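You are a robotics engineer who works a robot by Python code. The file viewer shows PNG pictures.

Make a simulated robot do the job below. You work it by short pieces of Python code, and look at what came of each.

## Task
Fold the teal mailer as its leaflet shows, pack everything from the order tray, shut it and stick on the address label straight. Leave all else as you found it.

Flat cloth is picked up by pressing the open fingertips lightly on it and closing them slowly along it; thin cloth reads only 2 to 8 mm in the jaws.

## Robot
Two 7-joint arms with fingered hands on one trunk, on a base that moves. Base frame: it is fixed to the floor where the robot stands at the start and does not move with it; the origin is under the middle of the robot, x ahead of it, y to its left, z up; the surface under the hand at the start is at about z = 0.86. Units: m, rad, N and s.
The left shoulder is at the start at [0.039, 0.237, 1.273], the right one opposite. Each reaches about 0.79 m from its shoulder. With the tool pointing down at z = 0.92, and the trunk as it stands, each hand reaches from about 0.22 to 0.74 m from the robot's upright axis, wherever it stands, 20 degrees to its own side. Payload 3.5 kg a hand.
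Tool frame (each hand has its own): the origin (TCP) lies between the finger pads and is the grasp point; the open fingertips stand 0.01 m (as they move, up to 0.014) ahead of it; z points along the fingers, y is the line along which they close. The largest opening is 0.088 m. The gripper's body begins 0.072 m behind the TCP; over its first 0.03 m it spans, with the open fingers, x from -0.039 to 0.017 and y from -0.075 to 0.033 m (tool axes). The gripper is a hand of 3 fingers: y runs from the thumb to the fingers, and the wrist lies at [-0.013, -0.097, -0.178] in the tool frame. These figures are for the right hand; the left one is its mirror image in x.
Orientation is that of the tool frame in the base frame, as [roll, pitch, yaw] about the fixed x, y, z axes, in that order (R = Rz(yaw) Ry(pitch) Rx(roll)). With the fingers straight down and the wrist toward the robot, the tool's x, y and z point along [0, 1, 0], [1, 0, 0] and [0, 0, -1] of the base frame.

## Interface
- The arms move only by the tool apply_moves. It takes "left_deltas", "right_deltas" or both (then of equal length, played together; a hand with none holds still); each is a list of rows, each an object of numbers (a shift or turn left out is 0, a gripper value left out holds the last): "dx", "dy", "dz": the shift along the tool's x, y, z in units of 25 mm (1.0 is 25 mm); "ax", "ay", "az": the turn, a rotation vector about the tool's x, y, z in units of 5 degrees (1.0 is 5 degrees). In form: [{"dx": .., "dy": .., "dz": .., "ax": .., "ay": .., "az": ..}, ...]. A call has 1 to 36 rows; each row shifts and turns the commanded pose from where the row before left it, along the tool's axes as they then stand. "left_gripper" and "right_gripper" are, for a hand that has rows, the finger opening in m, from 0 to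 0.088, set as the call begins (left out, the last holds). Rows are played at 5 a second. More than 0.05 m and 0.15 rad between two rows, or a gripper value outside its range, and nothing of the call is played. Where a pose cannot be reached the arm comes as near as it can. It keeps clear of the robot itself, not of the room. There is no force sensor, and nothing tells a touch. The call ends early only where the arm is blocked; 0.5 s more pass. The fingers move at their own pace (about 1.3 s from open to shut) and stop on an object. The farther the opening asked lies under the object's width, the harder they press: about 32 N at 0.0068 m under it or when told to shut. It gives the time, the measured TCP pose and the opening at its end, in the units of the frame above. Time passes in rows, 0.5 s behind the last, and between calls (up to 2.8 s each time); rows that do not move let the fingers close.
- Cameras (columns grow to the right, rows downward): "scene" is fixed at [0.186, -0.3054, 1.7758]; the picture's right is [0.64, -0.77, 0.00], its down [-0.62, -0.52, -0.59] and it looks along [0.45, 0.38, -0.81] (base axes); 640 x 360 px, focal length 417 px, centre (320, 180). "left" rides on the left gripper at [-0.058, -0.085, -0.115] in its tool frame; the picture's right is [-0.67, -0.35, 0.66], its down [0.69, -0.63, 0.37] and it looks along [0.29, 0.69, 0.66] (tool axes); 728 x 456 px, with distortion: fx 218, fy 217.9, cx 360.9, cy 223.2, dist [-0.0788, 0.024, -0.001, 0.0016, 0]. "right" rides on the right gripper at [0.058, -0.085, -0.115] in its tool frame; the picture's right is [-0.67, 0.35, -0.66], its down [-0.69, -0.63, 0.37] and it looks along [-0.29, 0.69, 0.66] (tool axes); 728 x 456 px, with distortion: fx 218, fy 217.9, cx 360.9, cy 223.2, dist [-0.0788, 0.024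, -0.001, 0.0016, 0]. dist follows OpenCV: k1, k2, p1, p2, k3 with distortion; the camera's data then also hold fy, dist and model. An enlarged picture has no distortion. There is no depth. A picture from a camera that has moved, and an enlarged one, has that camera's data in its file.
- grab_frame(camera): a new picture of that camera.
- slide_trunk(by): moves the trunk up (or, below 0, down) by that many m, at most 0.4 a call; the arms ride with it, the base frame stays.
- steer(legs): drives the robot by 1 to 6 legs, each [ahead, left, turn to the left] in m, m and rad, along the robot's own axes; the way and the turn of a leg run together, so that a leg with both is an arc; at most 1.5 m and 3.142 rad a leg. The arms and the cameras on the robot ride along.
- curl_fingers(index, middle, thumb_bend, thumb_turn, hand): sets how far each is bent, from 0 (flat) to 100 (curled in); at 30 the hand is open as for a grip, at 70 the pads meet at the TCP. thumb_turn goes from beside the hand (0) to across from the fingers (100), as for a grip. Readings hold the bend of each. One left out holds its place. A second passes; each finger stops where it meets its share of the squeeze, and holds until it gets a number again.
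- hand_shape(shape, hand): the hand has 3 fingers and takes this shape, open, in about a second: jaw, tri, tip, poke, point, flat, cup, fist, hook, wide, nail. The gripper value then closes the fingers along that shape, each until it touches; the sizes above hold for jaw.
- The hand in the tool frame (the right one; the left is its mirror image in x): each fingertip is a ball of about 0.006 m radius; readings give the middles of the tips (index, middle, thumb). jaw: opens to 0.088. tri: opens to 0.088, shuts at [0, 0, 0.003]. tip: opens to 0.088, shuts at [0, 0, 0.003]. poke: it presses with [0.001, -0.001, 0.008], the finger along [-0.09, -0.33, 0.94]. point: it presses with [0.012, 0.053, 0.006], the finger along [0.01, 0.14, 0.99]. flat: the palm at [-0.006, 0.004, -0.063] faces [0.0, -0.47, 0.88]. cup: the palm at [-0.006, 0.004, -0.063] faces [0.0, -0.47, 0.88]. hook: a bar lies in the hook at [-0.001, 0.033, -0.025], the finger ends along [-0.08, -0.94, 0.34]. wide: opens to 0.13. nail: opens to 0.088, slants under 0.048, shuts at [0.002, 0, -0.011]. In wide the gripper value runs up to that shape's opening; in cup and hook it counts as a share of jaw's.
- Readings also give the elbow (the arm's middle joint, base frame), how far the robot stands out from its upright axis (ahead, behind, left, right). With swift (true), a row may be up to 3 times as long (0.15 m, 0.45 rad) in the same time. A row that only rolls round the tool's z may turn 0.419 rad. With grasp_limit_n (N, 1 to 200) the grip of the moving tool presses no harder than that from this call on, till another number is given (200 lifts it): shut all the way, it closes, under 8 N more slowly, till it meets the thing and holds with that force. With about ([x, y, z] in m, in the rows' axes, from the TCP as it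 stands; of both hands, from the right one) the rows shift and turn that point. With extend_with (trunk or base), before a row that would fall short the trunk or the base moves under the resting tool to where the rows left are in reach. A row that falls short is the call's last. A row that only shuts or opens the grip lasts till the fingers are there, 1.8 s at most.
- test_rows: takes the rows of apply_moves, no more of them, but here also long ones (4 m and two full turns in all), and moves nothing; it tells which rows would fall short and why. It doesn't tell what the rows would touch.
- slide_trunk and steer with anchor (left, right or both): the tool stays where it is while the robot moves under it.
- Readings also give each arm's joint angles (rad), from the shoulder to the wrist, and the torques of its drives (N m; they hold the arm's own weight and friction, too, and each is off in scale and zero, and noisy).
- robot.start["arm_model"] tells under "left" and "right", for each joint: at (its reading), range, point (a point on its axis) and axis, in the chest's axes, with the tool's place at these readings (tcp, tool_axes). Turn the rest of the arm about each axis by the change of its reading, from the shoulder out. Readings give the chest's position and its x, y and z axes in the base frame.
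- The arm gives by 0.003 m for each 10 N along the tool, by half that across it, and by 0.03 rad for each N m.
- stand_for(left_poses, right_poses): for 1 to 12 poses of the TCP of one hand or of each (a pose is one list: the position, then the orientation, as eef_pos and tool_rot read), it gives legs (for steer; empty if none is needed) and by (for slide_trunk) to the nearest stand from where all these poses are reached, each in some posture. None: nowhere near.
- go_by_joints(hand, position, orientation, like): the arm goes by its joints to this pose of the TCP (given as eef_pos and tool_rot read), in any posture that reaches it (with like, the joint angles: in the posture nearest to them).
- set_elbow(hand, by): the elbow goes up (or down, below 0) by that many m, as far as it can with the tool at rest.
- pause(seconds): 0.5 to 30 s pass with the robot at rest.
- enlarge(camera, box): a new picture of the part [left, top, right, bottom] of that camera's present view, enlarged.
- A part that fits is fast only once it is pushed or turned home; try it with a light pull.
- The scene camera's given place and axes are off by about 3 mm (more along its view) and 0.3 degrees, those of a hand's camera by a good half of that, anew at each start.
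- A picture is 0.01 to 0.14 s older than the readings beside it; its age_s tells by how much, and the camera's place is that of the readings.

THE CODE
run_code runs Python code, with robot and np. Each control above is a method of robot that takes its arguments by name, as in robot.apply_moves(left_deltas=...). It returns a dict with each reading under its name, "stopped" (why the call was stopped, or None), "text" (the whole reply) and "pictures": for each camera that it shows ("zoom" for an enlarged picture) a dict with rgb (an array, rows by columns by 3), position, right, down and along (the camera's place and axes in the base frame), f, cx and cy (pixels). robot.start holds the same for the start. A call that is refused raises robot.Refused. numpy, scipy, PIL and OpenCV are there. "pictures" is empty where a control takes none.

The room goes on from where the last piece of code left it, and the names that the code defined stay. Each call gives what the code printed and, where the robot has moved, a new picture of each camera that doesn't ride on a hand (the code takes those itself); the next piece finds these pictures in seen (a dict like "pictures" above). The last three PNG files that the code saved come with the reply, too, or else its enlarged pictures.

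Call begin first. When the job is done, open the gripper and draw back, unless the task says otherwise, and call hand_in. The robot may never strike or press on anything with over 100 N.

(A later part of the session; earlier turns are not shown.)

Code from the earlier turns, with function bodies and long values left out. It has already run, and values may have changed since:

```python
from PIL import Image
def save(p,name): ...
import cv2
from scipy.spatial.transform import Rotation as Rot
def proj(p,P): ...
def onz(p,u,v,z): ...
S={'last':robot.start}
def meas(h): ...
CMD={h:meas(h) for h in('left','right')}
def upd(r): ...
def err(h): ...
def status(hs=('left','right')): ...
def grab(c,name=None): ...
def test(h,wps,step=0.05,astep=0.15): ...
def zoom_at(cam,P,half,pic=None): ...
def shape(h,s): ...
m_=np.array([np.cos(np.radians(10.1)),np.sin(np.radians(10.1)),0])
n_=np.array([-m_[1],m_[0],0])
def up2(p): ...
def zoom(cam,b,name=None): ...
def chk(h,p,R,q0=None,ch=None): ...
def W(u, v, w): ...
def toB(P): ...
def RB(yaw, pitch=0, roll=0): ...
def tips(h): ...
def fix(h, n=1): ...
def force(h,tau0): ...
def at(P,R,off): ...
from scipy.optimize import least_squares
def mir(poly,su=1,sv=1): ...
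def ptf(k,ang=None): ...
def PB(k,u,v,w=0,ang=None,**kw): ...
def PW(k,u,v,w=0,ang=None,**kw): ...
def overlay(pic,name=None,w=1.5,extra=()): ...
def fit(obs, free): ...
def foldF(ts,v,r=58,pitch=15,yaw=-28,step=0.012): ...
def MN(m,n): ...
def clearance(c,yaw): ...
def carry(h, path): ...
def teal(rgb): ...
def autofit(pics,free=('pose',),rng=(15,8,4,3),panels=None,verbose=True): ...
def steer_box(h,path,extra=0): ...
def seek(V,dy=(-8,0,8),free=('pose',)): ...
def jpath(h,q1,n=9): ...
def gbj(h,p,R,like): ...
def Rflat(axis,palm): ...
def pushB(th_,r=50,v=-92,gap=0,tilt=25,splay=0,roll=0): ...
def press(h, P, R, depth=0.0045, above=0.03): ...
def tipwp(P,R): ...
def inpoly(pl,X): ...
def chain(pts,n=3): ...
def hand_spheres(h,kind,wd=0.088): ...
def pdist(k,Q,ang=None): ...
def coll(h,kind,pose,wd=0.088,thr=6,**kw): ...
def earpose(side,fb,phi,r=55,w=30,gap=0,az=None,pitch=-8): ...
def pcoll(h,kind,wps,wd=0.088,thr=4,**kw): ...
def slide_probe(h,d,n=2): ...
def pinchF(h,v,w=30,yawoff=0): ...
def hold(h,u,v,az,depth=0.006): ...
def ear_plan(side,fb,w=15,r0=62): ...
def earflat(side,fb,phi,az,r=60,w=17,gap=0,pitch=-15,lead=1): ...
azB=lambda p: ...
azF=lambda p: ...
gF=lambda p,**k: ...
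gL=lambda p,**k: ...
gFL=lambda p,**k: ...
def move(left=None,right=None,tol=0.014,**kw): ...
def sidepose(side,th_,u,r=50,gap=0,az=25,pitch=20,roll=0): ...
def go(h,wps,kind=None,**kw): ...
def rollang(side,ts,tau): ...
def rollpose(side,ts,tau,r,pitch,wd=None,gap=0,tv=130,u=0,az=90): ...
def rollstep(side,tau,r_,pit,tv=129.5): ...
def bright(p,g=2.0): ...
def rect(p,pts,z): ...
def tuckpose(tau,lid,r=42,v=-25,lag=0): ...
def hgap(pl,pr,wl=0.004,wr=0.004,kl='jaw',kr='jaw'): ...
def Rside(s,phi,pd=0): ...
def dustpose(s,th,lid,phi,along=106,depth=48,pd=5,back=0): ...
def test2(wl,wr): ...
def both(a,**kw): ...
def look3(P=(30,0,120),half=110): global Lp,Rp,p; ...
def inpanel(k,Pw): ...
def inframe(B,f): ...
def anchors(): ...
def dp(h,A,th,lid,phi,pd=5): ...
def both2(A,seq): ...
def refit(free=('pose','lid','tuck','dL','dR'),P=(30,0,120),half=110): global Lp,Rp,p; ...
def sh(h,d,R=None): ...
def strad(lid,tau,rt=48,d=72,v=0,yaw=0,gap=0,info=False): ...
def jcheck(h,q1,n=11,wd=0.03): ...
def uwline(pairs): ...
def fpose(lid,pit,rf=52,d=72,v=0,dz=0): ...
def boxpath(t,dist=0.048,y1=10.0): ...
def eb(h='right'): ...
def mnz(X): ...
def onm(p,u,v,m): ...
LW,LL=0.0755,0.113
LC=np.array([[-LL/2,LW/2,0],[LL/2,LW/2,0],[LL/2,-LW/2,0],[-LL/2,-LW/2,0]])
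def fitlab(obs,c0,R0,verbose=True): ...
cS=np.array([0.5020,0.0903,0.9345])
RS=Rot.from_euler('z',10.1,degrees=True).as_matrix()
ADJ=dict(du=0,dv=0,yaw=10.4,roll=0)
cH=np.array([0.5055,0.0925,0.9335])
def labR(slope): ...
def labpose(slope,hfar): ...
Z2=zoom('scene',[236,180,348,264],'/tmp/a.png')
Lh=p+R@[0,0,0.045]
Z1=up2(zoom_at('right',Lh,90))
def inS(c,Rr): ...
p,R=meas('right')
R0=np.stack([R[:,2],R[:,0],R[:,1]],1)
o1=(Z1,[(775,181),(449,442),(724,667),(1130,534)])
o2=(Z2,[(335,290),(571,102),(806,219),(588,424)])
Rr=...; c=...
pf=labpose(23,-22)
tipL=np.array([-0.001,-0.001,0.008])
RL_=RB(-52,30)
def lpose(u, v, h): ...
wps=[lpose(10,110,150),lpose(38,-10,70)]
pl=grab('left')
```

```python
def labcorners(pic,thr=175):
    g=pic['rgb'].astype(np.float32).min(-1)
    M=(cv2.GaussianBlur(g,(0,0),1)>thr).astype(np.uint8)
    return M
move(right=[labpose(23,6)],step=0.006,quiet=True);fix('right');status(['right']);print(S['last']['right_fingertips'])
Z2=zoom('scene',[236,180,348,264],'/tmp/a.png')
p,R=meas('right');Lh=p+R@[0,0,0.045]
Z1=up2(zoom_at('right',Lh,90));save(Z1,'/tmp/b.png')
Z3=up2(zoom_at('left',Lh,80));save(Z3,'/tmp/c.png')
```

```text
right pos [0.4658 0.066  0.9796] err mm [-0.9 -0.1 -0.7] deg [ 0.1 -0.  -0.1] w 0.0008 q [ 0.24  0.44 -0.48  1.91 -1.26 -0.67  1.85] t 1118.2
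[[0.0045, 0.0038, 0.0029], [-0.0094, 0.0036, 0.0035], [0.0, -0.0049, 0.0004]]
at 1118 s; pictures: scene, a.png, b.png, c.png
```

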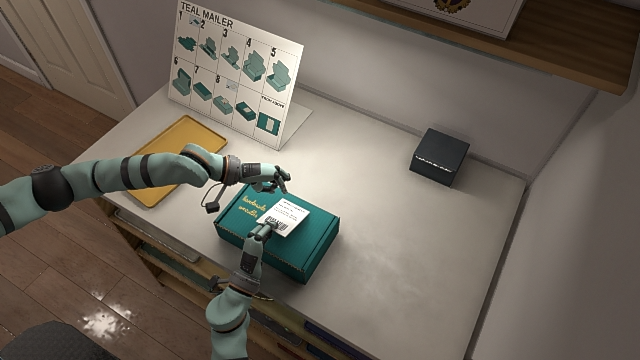

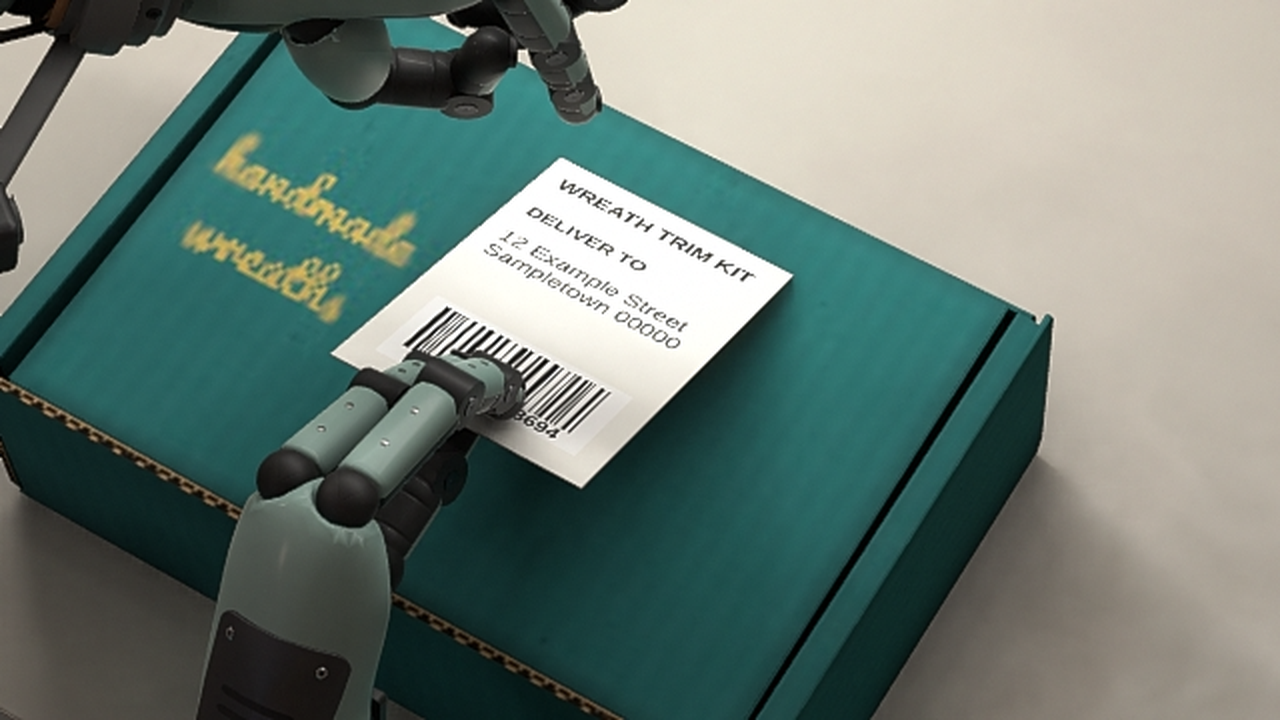

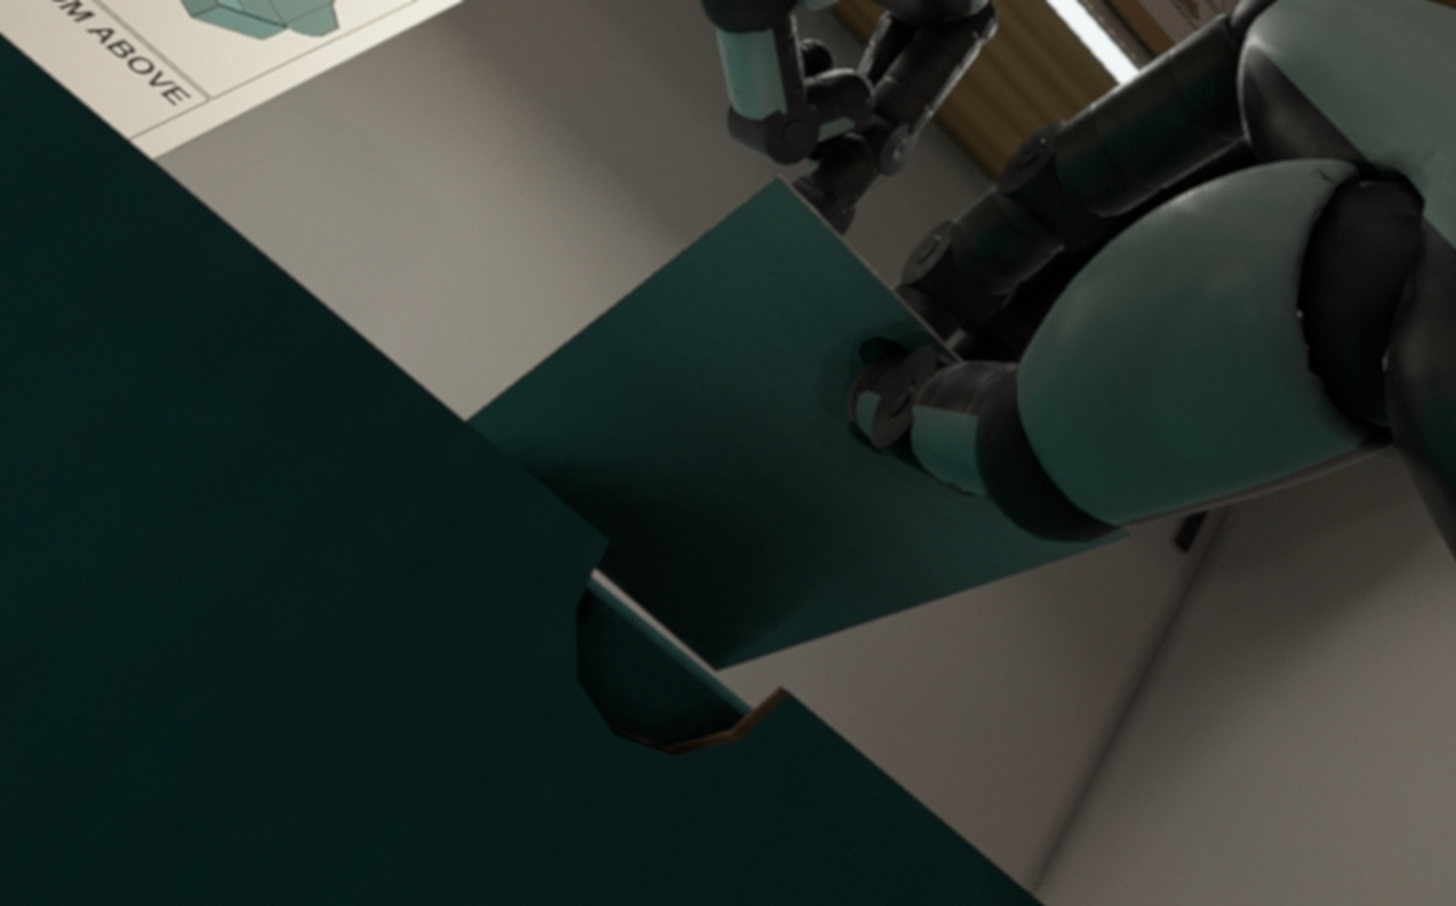

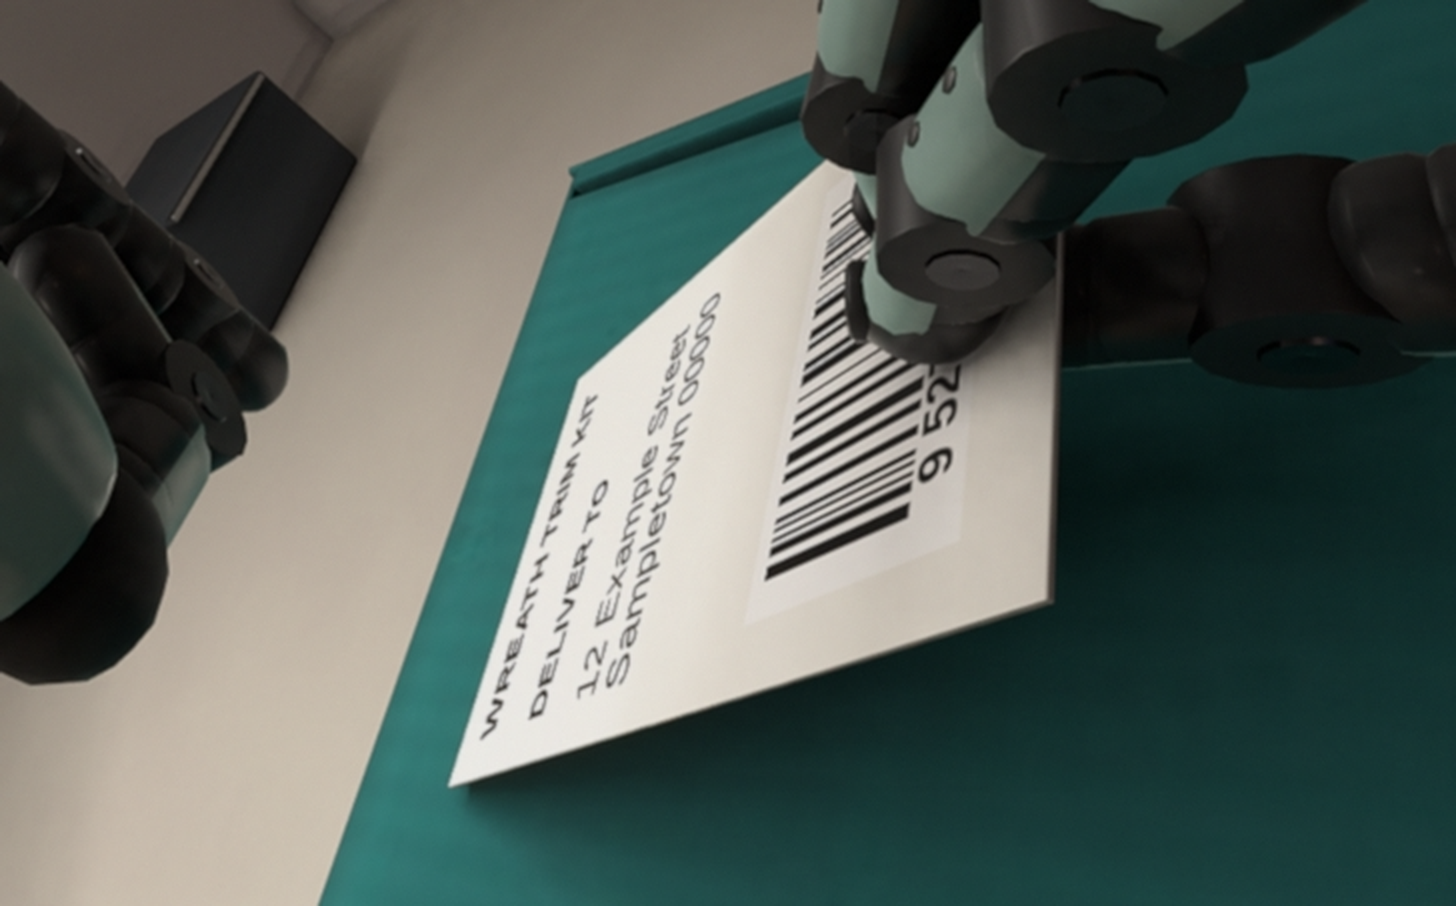

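```python
p,R=meas('right');R0=np.stack([R[:,2],R[:,0],R[:,1]],1)
o1=(Z1,[(780,177),None,(718,670),(1133,534)]);o2=(Z2,[(330,353),(560,157),(794,275),(583,488)]);o3=(Z3,[(1048,599),(448,786),(579,378),None])
for obs in ([o2],[o1,o2],[o2,o3],[o1,o2,o3]):
    c,Rr=fitlab(obs,Lh,R0);inS(c,Rr)
# far edge against the lid's back edge, in the scene picture
for z in (0.9345,0.938):
    a,b=onz(Z2,560,157,z),onz(Z2,794,275,z);print(np.round((a-cS)@RS*1000,1),np.round((b-cS)@RS*1000,1))
a,b=onz(Z2,610,108,0.9345),onz(Z2,1000,305,0.9345);print('back edge',np.round((a-cS)@RS*1000,1),np.round((b-cS)@RS*1000,1))
print(toB(p))
```

```text
rms mm 0.02 c [0.5058 0.0687 0.9687] roll,pitch,yaw [ 1.54 24.24 10.96]
corners in lid frame (scene) NL,FL,FR,NR [[-51.7, 15.1, 58.3], [51.3, 16.6, 11.9], [51.6, -58.9, 10.1], [-51.4, -60.4, 56.5]] rpy [ 1.54 24.24  0.86]
rms mm 0.44 c [0.5087 0.0719 0.961 ] roll,pitch,yaw [ 1.54 23.71 10.86]
corners in lid frame (scene) NL,FL,FR,NR [[-48.4, 17.7, 50.1], [55.0, 19.1, 4.7], [55.2, -56.4, 2.8], [-48.3, -57.8, 48.3]] rpy [ 1.54 23.71  0.76]
rms mm 1.28 c [0.5092 0.072  0.9638] roll,pitch,yaw [ 2.06 23.66 10.88]
corners in lid frame (scene) NL,FL,FR,NR [[-47.8, 17.7, 53.2], [55.7, 19.1, 7.9], [55.6, -56.3, 5.4], [-47.9, -57.7, 50.7]] rpy [ 2.06 23.66  0.78]
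rms mm 1.28 c [0.51   0.0719 0.9622] roll,pitch,yaw [ 2.42 23.37 10.86]
corners in lid frame (scene) NL,FL,FR,NR [[-47.1, 17.5, 51.5], [56.6, 18.9, 6.7], [56.3, -56.6, 3.8], [-47.4, -58.0, 48.6]] rpy [ 2.42 23.37  0.76]
[57.5 21.6  0. ] [ 56.8 -55.5   0. ]
[55.6 20.1  3.5] [ 55.  -56.7   3.5]
back edge [78.6 18.3  0. ] [  76.6 -109.4    0. ]
[-45.5695 -20.8329 117.1   ]
at 1118 s; pictures: none, as the robot has not moved
```

```python
c,Rr=fitlab([o1,o2],Lh,R0,False)
LT=(R.T@(c-p),R.T@Rr)
ADJ.update(du=-3,dv=0,yaw=10.15,roll=0.0)
cH=np.array([0.5055,0.0915,0.9335])
w6=labpose(23,5);print(np.round((w6[0]-p)*1000,1))
move(right=[w6],step=0.004,astep=0.01,quiet=True)
w0=labpose(23,0)
def arc(slope):
    Rb=Rot.from_euler('z',ADJ['yaw'],degrees=True).as_matrix()
    F=cH+Rb@np.array([56.5+ADJ['du'],-20.5+ADJ['dv'],0])/1000
    d=Rb.T@(w0[0]-F);d=Rot.from_euler('y',slope-23,degrees=True).as_matrix()@d
    return F+Rb@d,w0[1]
for s in (20,16,13,12): print(s,np.round(toB(arc(s)[0]),1),coll('right','jaw',arc(s),0.0,thr=12))
move(right=[w0,arc(20),arc(17)],step=0.003,quiet=True);status(['right']);print(S['last']['right_fingertips'],toB(meas('right')[0]))
Z2=zoom('scene',[236,180,348,264],'/tmp/a.png')
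p,R=meas('right');Lh=p+R@[0,0,0.045]
Z1=up2(zoom_at('right',Lh,90));save(Z1,'/tmp/b.png')
Z3=up2(zoom_at('left',Lh-0.03*m_,100));save(Z3,'/tmp/c.png')
```

```text
[ 1.6  0.2 -1. ]
20 [-46.  -20.9 106. ] []
16 [-48.2 -20.9  99.1] ['thumb-F:9', 'thumb-lid:9', 'thumb-tuck:10']
13 [-49.5 -20.9  93.9] ['thumb-F:4', 'thumb-lid:3', 'thumb-tuck:5']
12 [-49.9 -20.9  92.1] ['thumb-F:3', 'thumb-lid:2', 'thumb-tuck:3']
right pos [0.4617 0.0659 0.9631] err mm [-2.   0.3 -0.3] deg [0.1 0.1 0.1] w 0.0008 q [ 0.23  0.46 -0.52  1.87 -1.36 -0.71  1.96] t 1120.6
[[0.0045, 0.0038, 0.0029], [-0.0094, 0.0036, 0.0035], [0.0, -0.0049, 0.0004]] [-49.6169 -20.1707 100.6   ]
at 1121 s; pictures: scene, a.png, b.png, c.png
```

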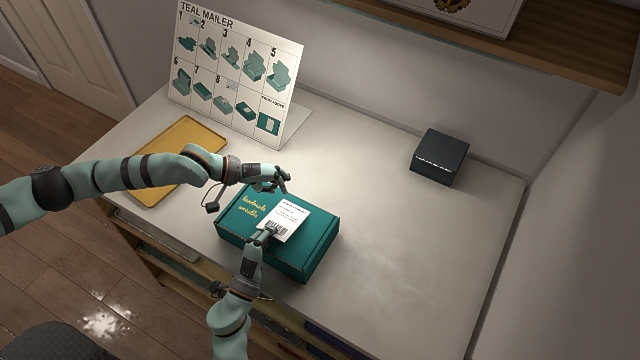

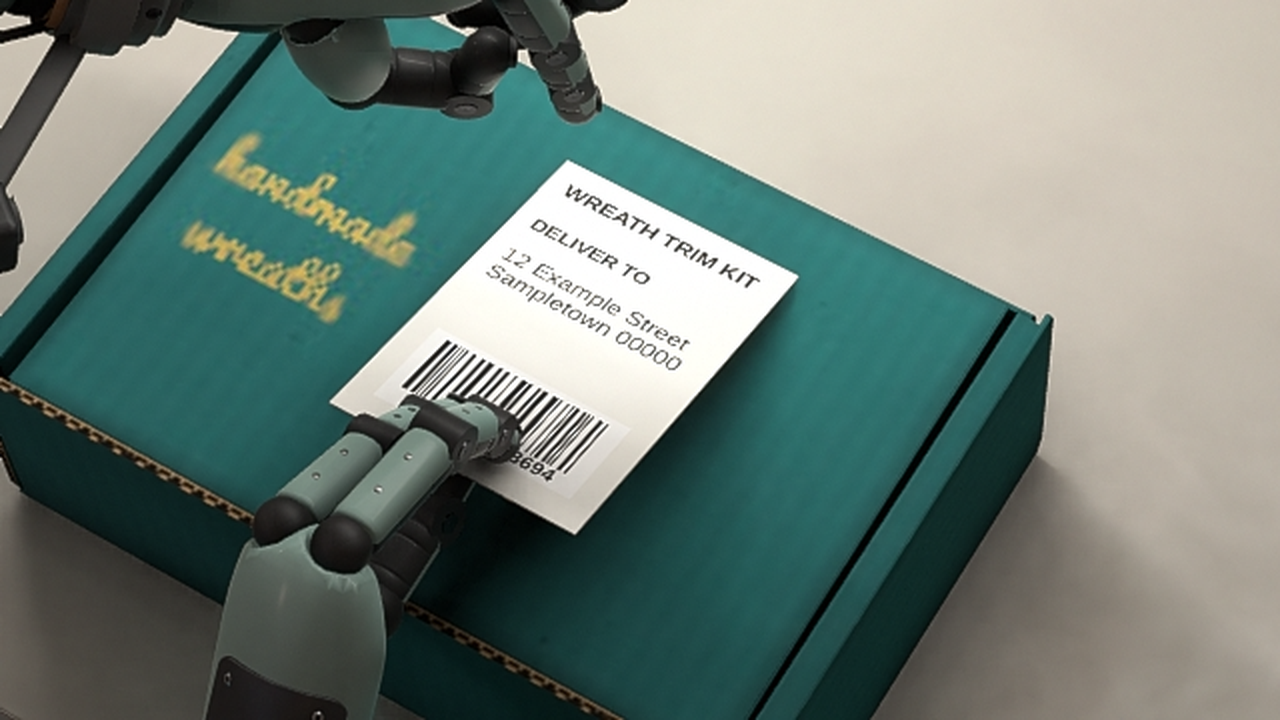

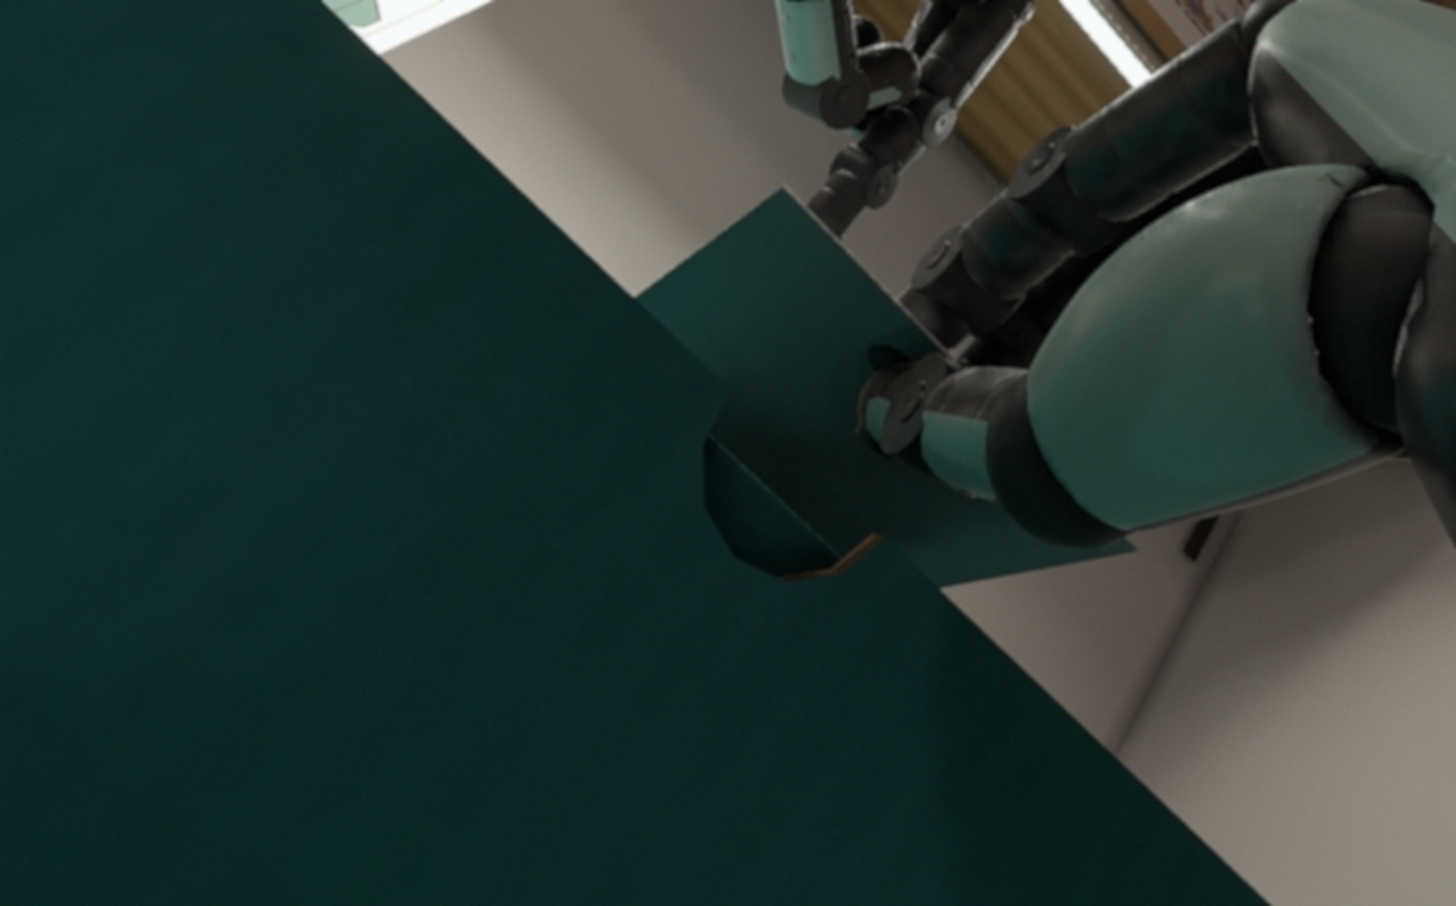

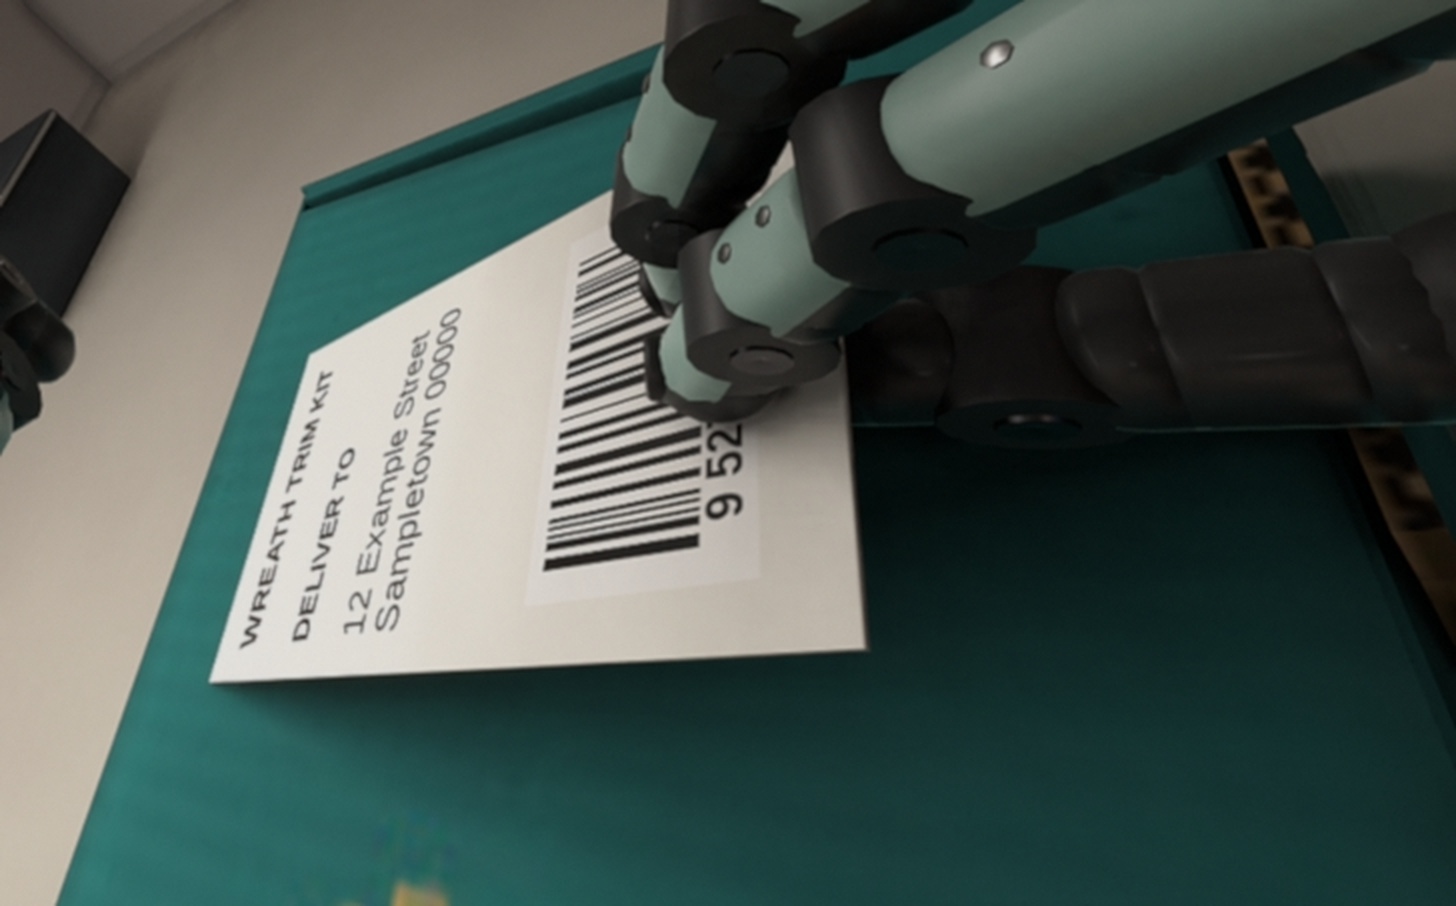

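```python
o2=(Z2,[(329,402),(568,160),(798,275),(576,535)])
c,Rr=fitlab([o2],Lh,R0);inS(c,Rr)
a,b=onz(Z2,568,160,0.9345),onz(Z2,798,275,0.9345);print(np.round((a-cS)@RS*1000,1),np.round((b-cS)@RS*1000,1))
print(hgap(lpose(36,-19,0),arc(13.5),0,0))
move(right=[arc(13.7)],step=0.003,quiet=True);print(toB(meas('right')[0]))
move(left=[lpose(36,-20,16)],step=0.012,quiet=True);fix('left');status()
print(np.round(toB(tips('left')),1),np.round(toB(tips('right')),1))
Z2=zoom('scene',[236,180,348,264],'/tmp/a.png')
Z3=up2(zoom_at('left',Lh-0.02*m_,130));save(Z3,'/tmp/c.png')
```

```text
rms mm 0.14 c [0.5065 0.0706 0.9533] roll,pitch,yaw [ 0.35 15.08 10.02]
corners in lid frame (scene) NL,FL,FR,NR [[-53.5, 17.7, 33.7], [55.6, 17.5, 4.3], [55.4, -58.0, 3.8], [-53.7, -57.8, 33.2]] rpy [ 0.35 15.08 -0.08]
[57.7 19.1  0. ] [ 57.4 -56.5   0. ]
[(34, 'cam', 'index'), (39, 'cam', 'palm')]
[-50.6146 -22.2213  95.7   ]
left pos [0.5455 0.0799 0.9559] err mm [ 0.5 -0.7 -1.2] deg [ 0.2 -0.3  0.4] w 0.0 q [ 1.28  0.16 -0.96  0.97  1.03 -0.48  0.26] t 1123.5
right pos [0.4615 0.0638 0.9579] err mm [-0.7 -1.5  0.3] deg [0.2 0.  0.1] w 0.0009 q [ 0.23  0.46 -0.52  1.85 -1.4  -0.72  2.  ] t 1123.5
[[ 34.3 -24.2  91.8]
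 [ 27.3  -0.1 126.3]
 [ 19.7  -8.9 121.8]] [[-46.6 -17.4  98. ]
 [-45.5 -31.3  98.5]
 [-49.5 -23.1  89.7]]
at 1123 s; pictures: scene, a.png, c.png
```

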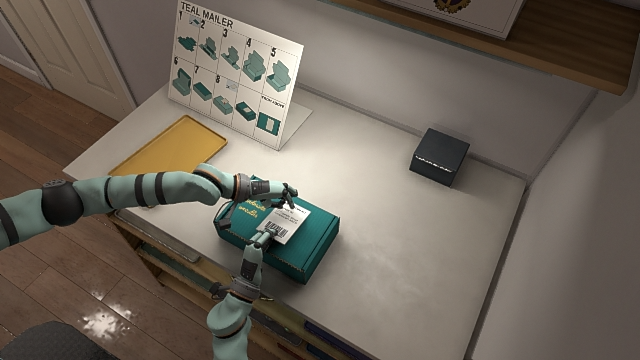

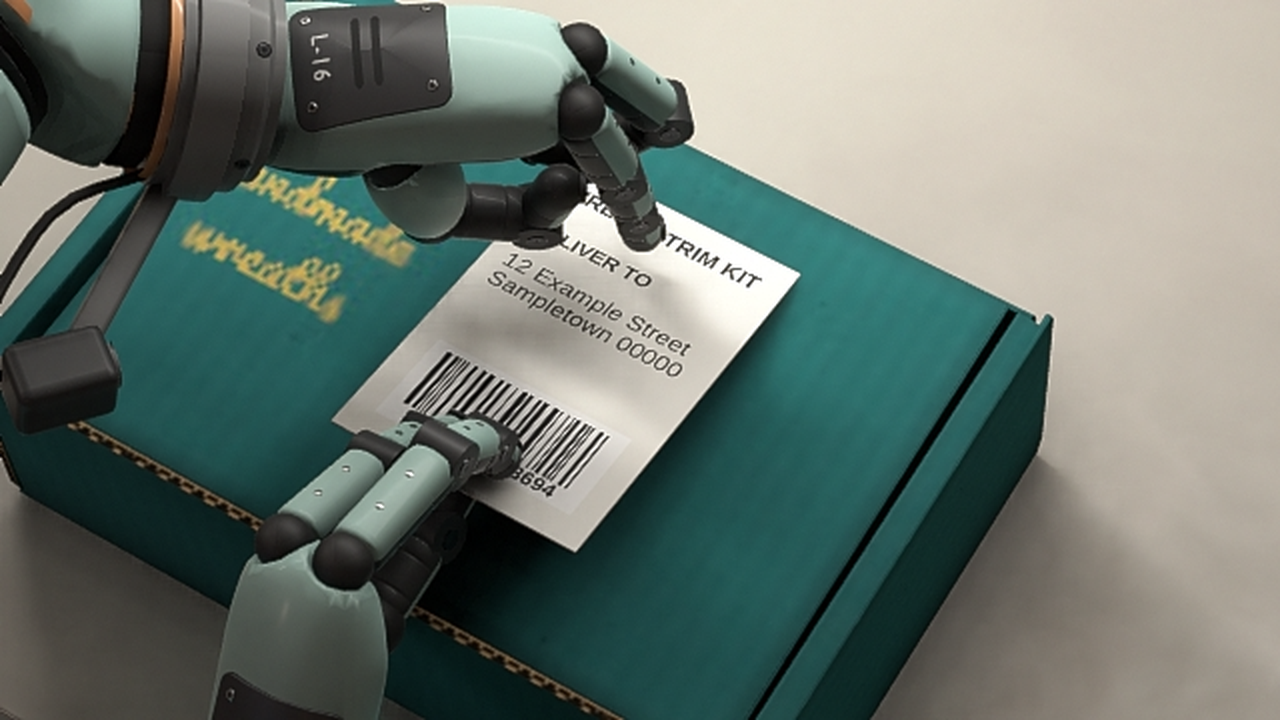

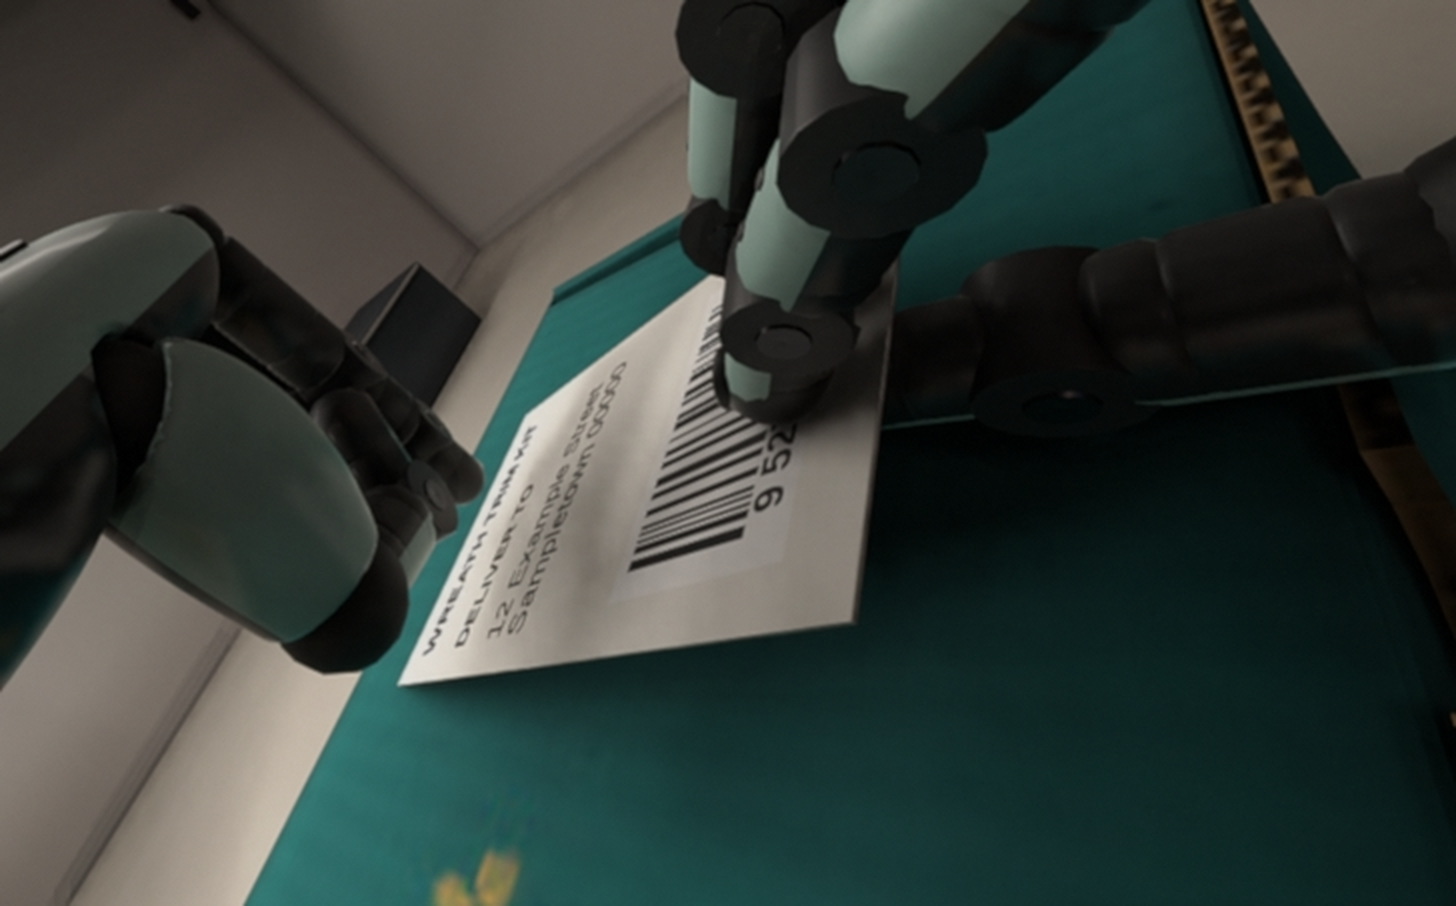

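```python
move(left=[lpose(44,-18,10)],step=0.005,quiet=True)
tauP=np.array(S['last']['left_joint torques']);print(np.round(toB(tips('left'))[0],1))
for h in (5,2,0):
    move(left=[lpose(44,-18,h)],step=0.003,quiet=True)
    print(h,np.round(toB(tips('left'))[0],1),np.round(force('left',tauP),1),np.round(err('left')[0],1),S['last']['left_fingertips'][0])
Z2=zoom('scene',[236,180,348,264],'/tmp/a.png')
Z3=up2(zoom_at('left',tips('left')[0]-0.03*m_,80));save(Z3,'/tmp/c.png')
```

```text
[ 41.4 -23.3  86.3]
5 [ 41.9 -22.   81.5] [-1.2  1.4  2.1] [-0.1 -0.5 -0.5] [-0.0022, 0.0002, 0.002]
2 [ 41.4 -24.4  79.4] [-4.6  3.2  7.1] [-0.1 -2.4  1.4] [-0.0026, 0.0, 0.003]
0 [ 42.7 -24.8  79.7] [-3.4  3.   9.5] [-0.5 -2.7  2. ] [-0.0017, 0.0017, 0.0032]
at 1127 s; pictures: scene, a.png, c.png
```

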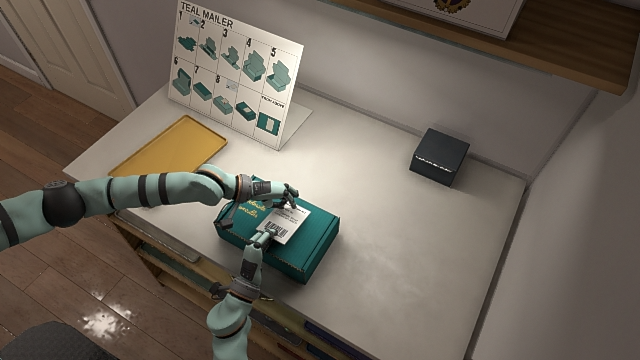

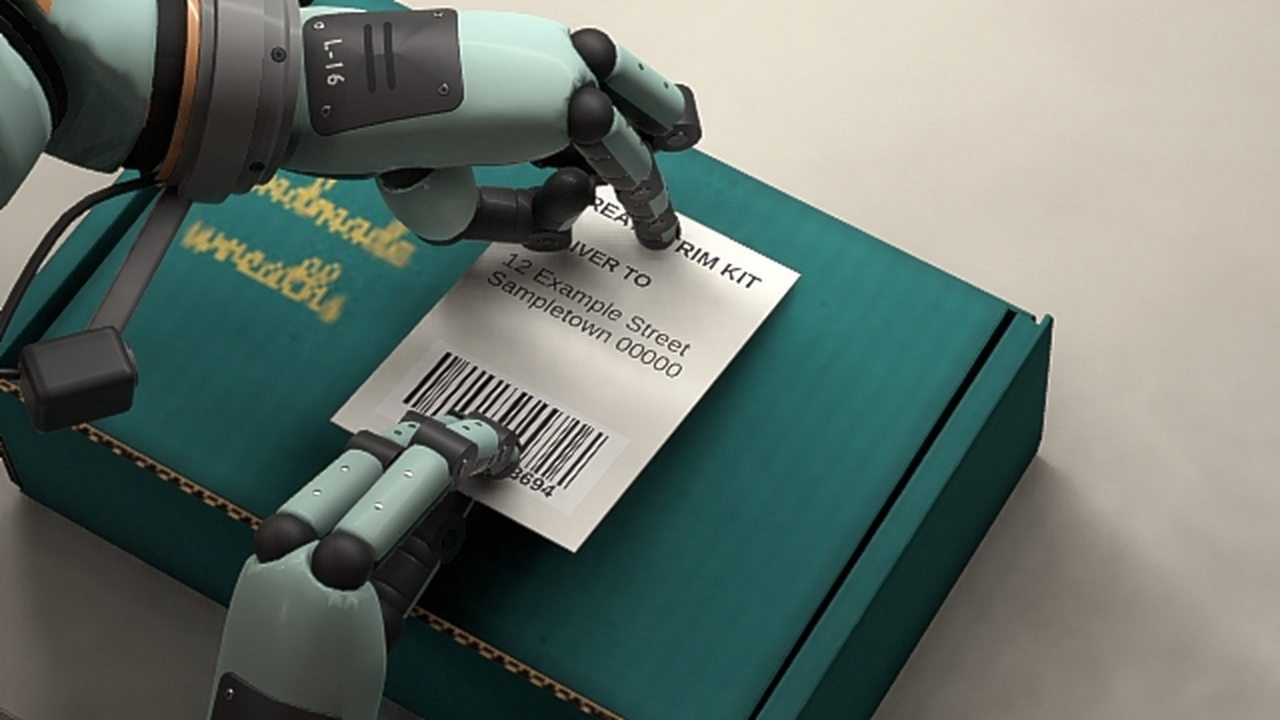

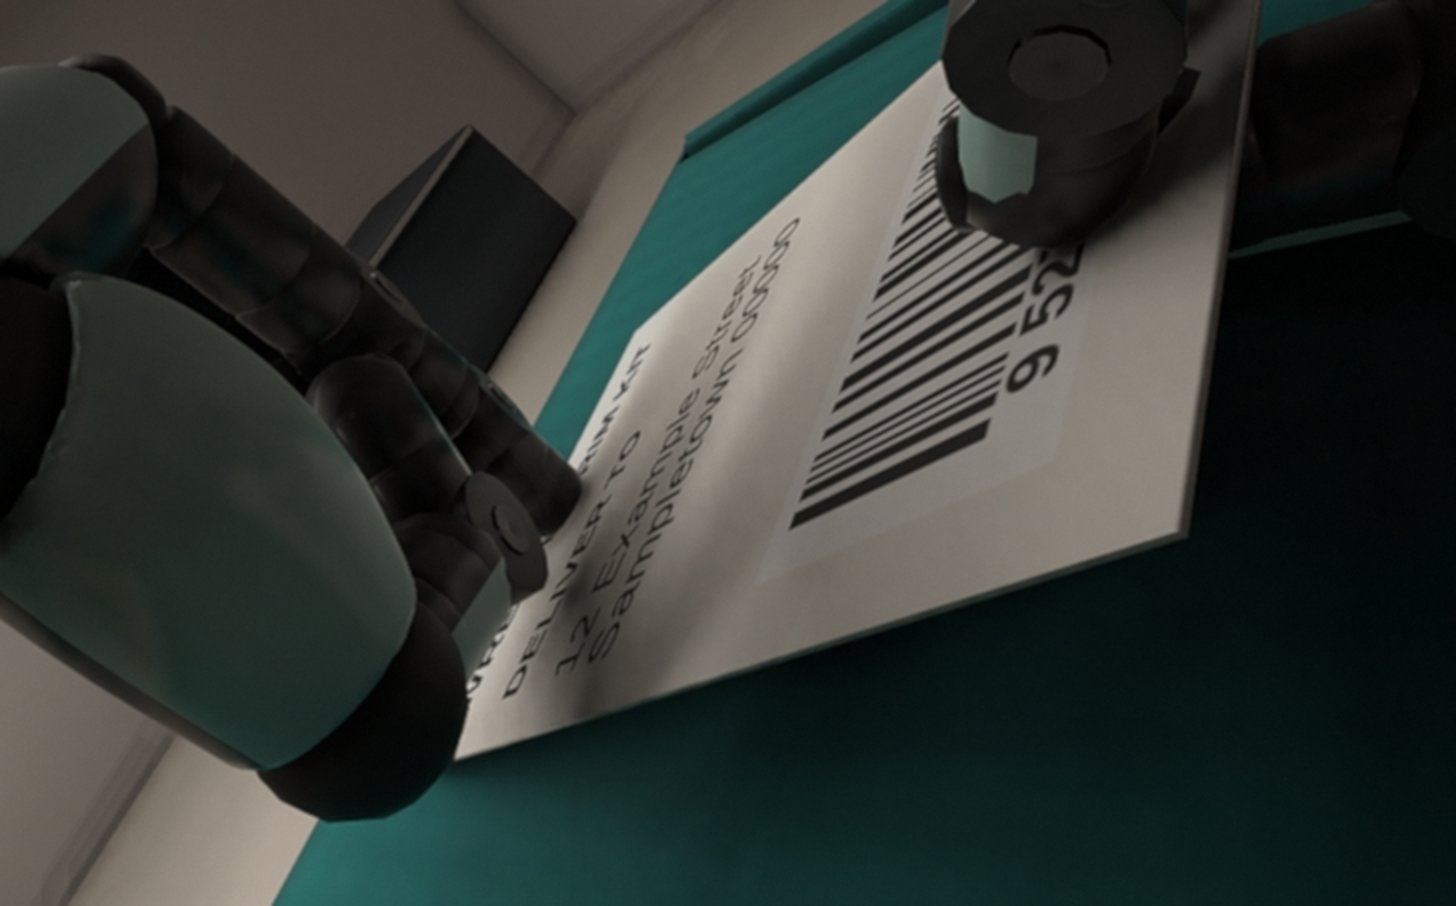

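```python
move(left=[lpose(44,-18,1.2)],step=0.003,quiet=True);print(np.round(force('left',tauP),1))
print(S['last']['right_bend'])
r=upd(robot.curl_fingers(index=56,middle=56,hand='right'));print(r['right_bend'],r['right_fingertips'],np.round(toB(tips('right')),1))
Z2=zoom('scene',[236,180,348,264],'/tmp/a.png')
Z3=up2(zoom_at('left',tips('left')[0]-0.05*m_,120));save(Z3,'/tmp/c.png')
```

```text
[-3.3  3.9  8.9]
[71.0, 71.0, 69.0, 100.0]
[64.0, 63.0, 69.0, 100.0] [[0.0039, 0.0126, 0.002], [-0.0098, 0.0133, 0.0018], [-0.0002, -0.0058, 0.0013]] [[-45.6 -17.7 106.7]
 [-45.1 -31.3 108.3]
 [-51.1 -23.1  89.5]]
at 1129 s; pictures: scene, a.png, c.png
```

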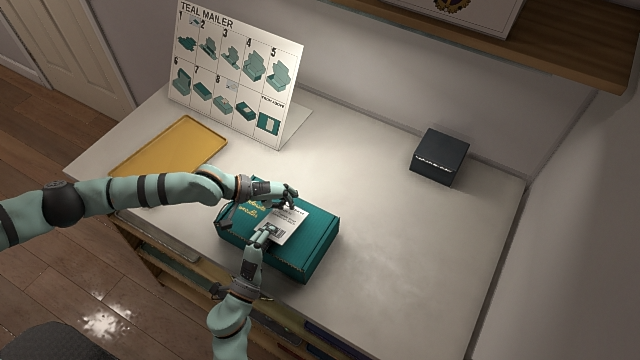

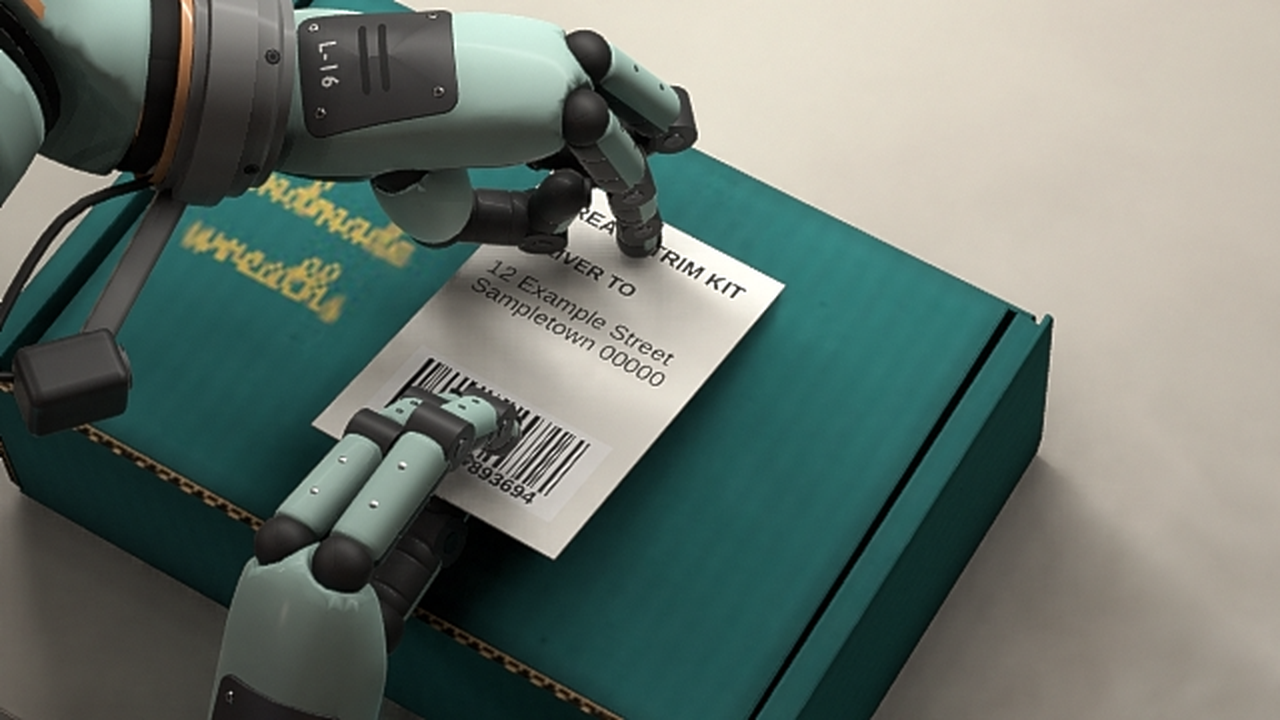

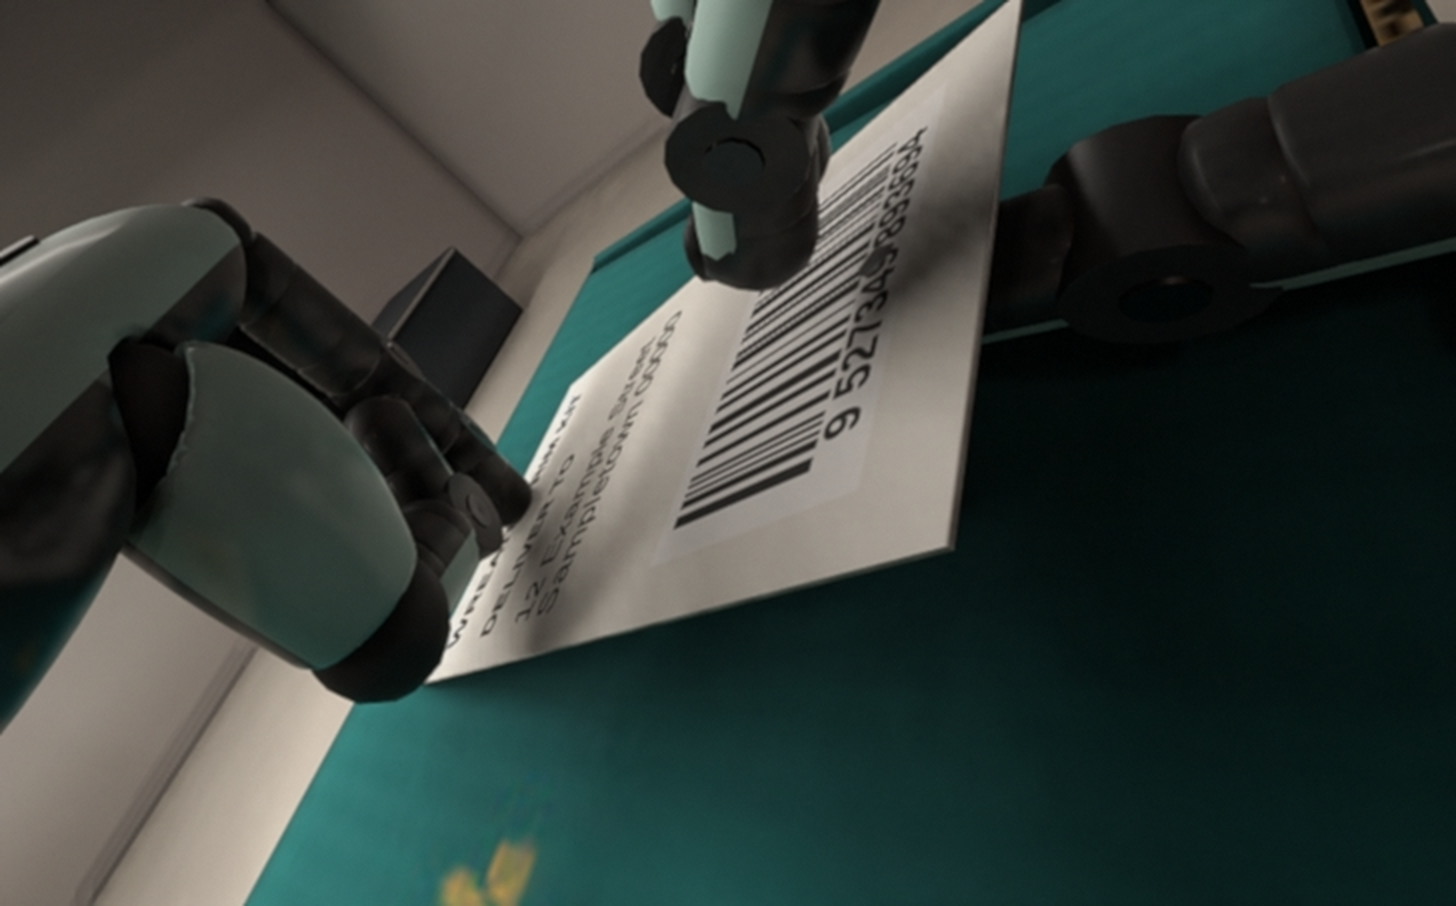

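```python
def fitlab_edge(pic,pts,zfar=0.9345+0.001):
    # far edge on the lid
    def P_(x):
        Rr=RS@Rot.from_euler('xyz',[0,x[2],x[3]],degrees=True).as_matrix()
        F=cS+RS@np.array([x[0],x[1],0])/1000;F[2]=zfar
        return F-Rr[:,0]*LL/2+LC@Rr.T
    def f(x):
        P=P_(x);return np.concatenate([proj(pic,P[i])-np.array(q) for i,q in enumerate(pts) if q is not None])
    s=least_squares(f,[56,-20,10,0]);print('far mid u,v, slope, yaw',np.round(s.x,2),'rms px',round(float(np.sqrt((s.fun**2).mean())),2))
fitlab_edge(Z2,[(312,425),None,(785,286),(555,559)])
fitlab_edge(Z2,[(330,420),None,(801,274),(576,553)])
print(np.round(toB(tips('left'))[0],1),np.round(force('left',tauP),1),np.round(err('left')[0],1),S['last']['left_fingertips'][0])
```

```text
far mid u,v, slope, yaw [ 52.55 -17.7   11.91  -0.82] rms px 0.45
far mid u,v, slope, yaw [ 57.67 -19.52  10.82  -0.37] rms px 1.18
[ 38.4 -20.3  80.6] [-2.1  1.1 12.1] [-1.  -1.8  2. ] [-0.0017, -0.0013, 0.001]
at 1129 s; pictures: none, as the robot has not moved
```

```python
pl_,Rl_=CMD['left']
move(left=[(pl_+[0,0,0.002],Rl_)],step=0.002,quiet=True)
print(np.round(toB(tips('left'))[0],1),np.round(force('left',tauP),1),np.round(err('left')[0],1),S['last']['left_fingertips'][0])
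Z2=zoom('scene',[236,180,348,264],'/tmp/a.png')
move(left=[(pl_+[0,0,0.002]+0.004*m_-0.001*n_,Rl_)],step=0.002,quiet=True)
print(np.round(toB(tips('left'))[0],1),np.round(force('left',tauP),1),np.round(err('left')[0],1),S['last']['left_fingertips'][0])
Z2b=zoom('scene',[236,180,348,264],'/tmp/b.png')
```

```text
[ 36.5 -18.1  79.9] [ 3.5 -1.5  9.9] [ 0.6 -0.5  0.2] [-0.0039, -0.0046, 0.0001]
[ 35.1 -14.5  81.4] [-1.6 -0.2  8.8] [-1.5  0.3  1.8] [-0.0045, -0.0087, -0.0022]
at 1131 s; pictures: scene, a.png, b.png
```

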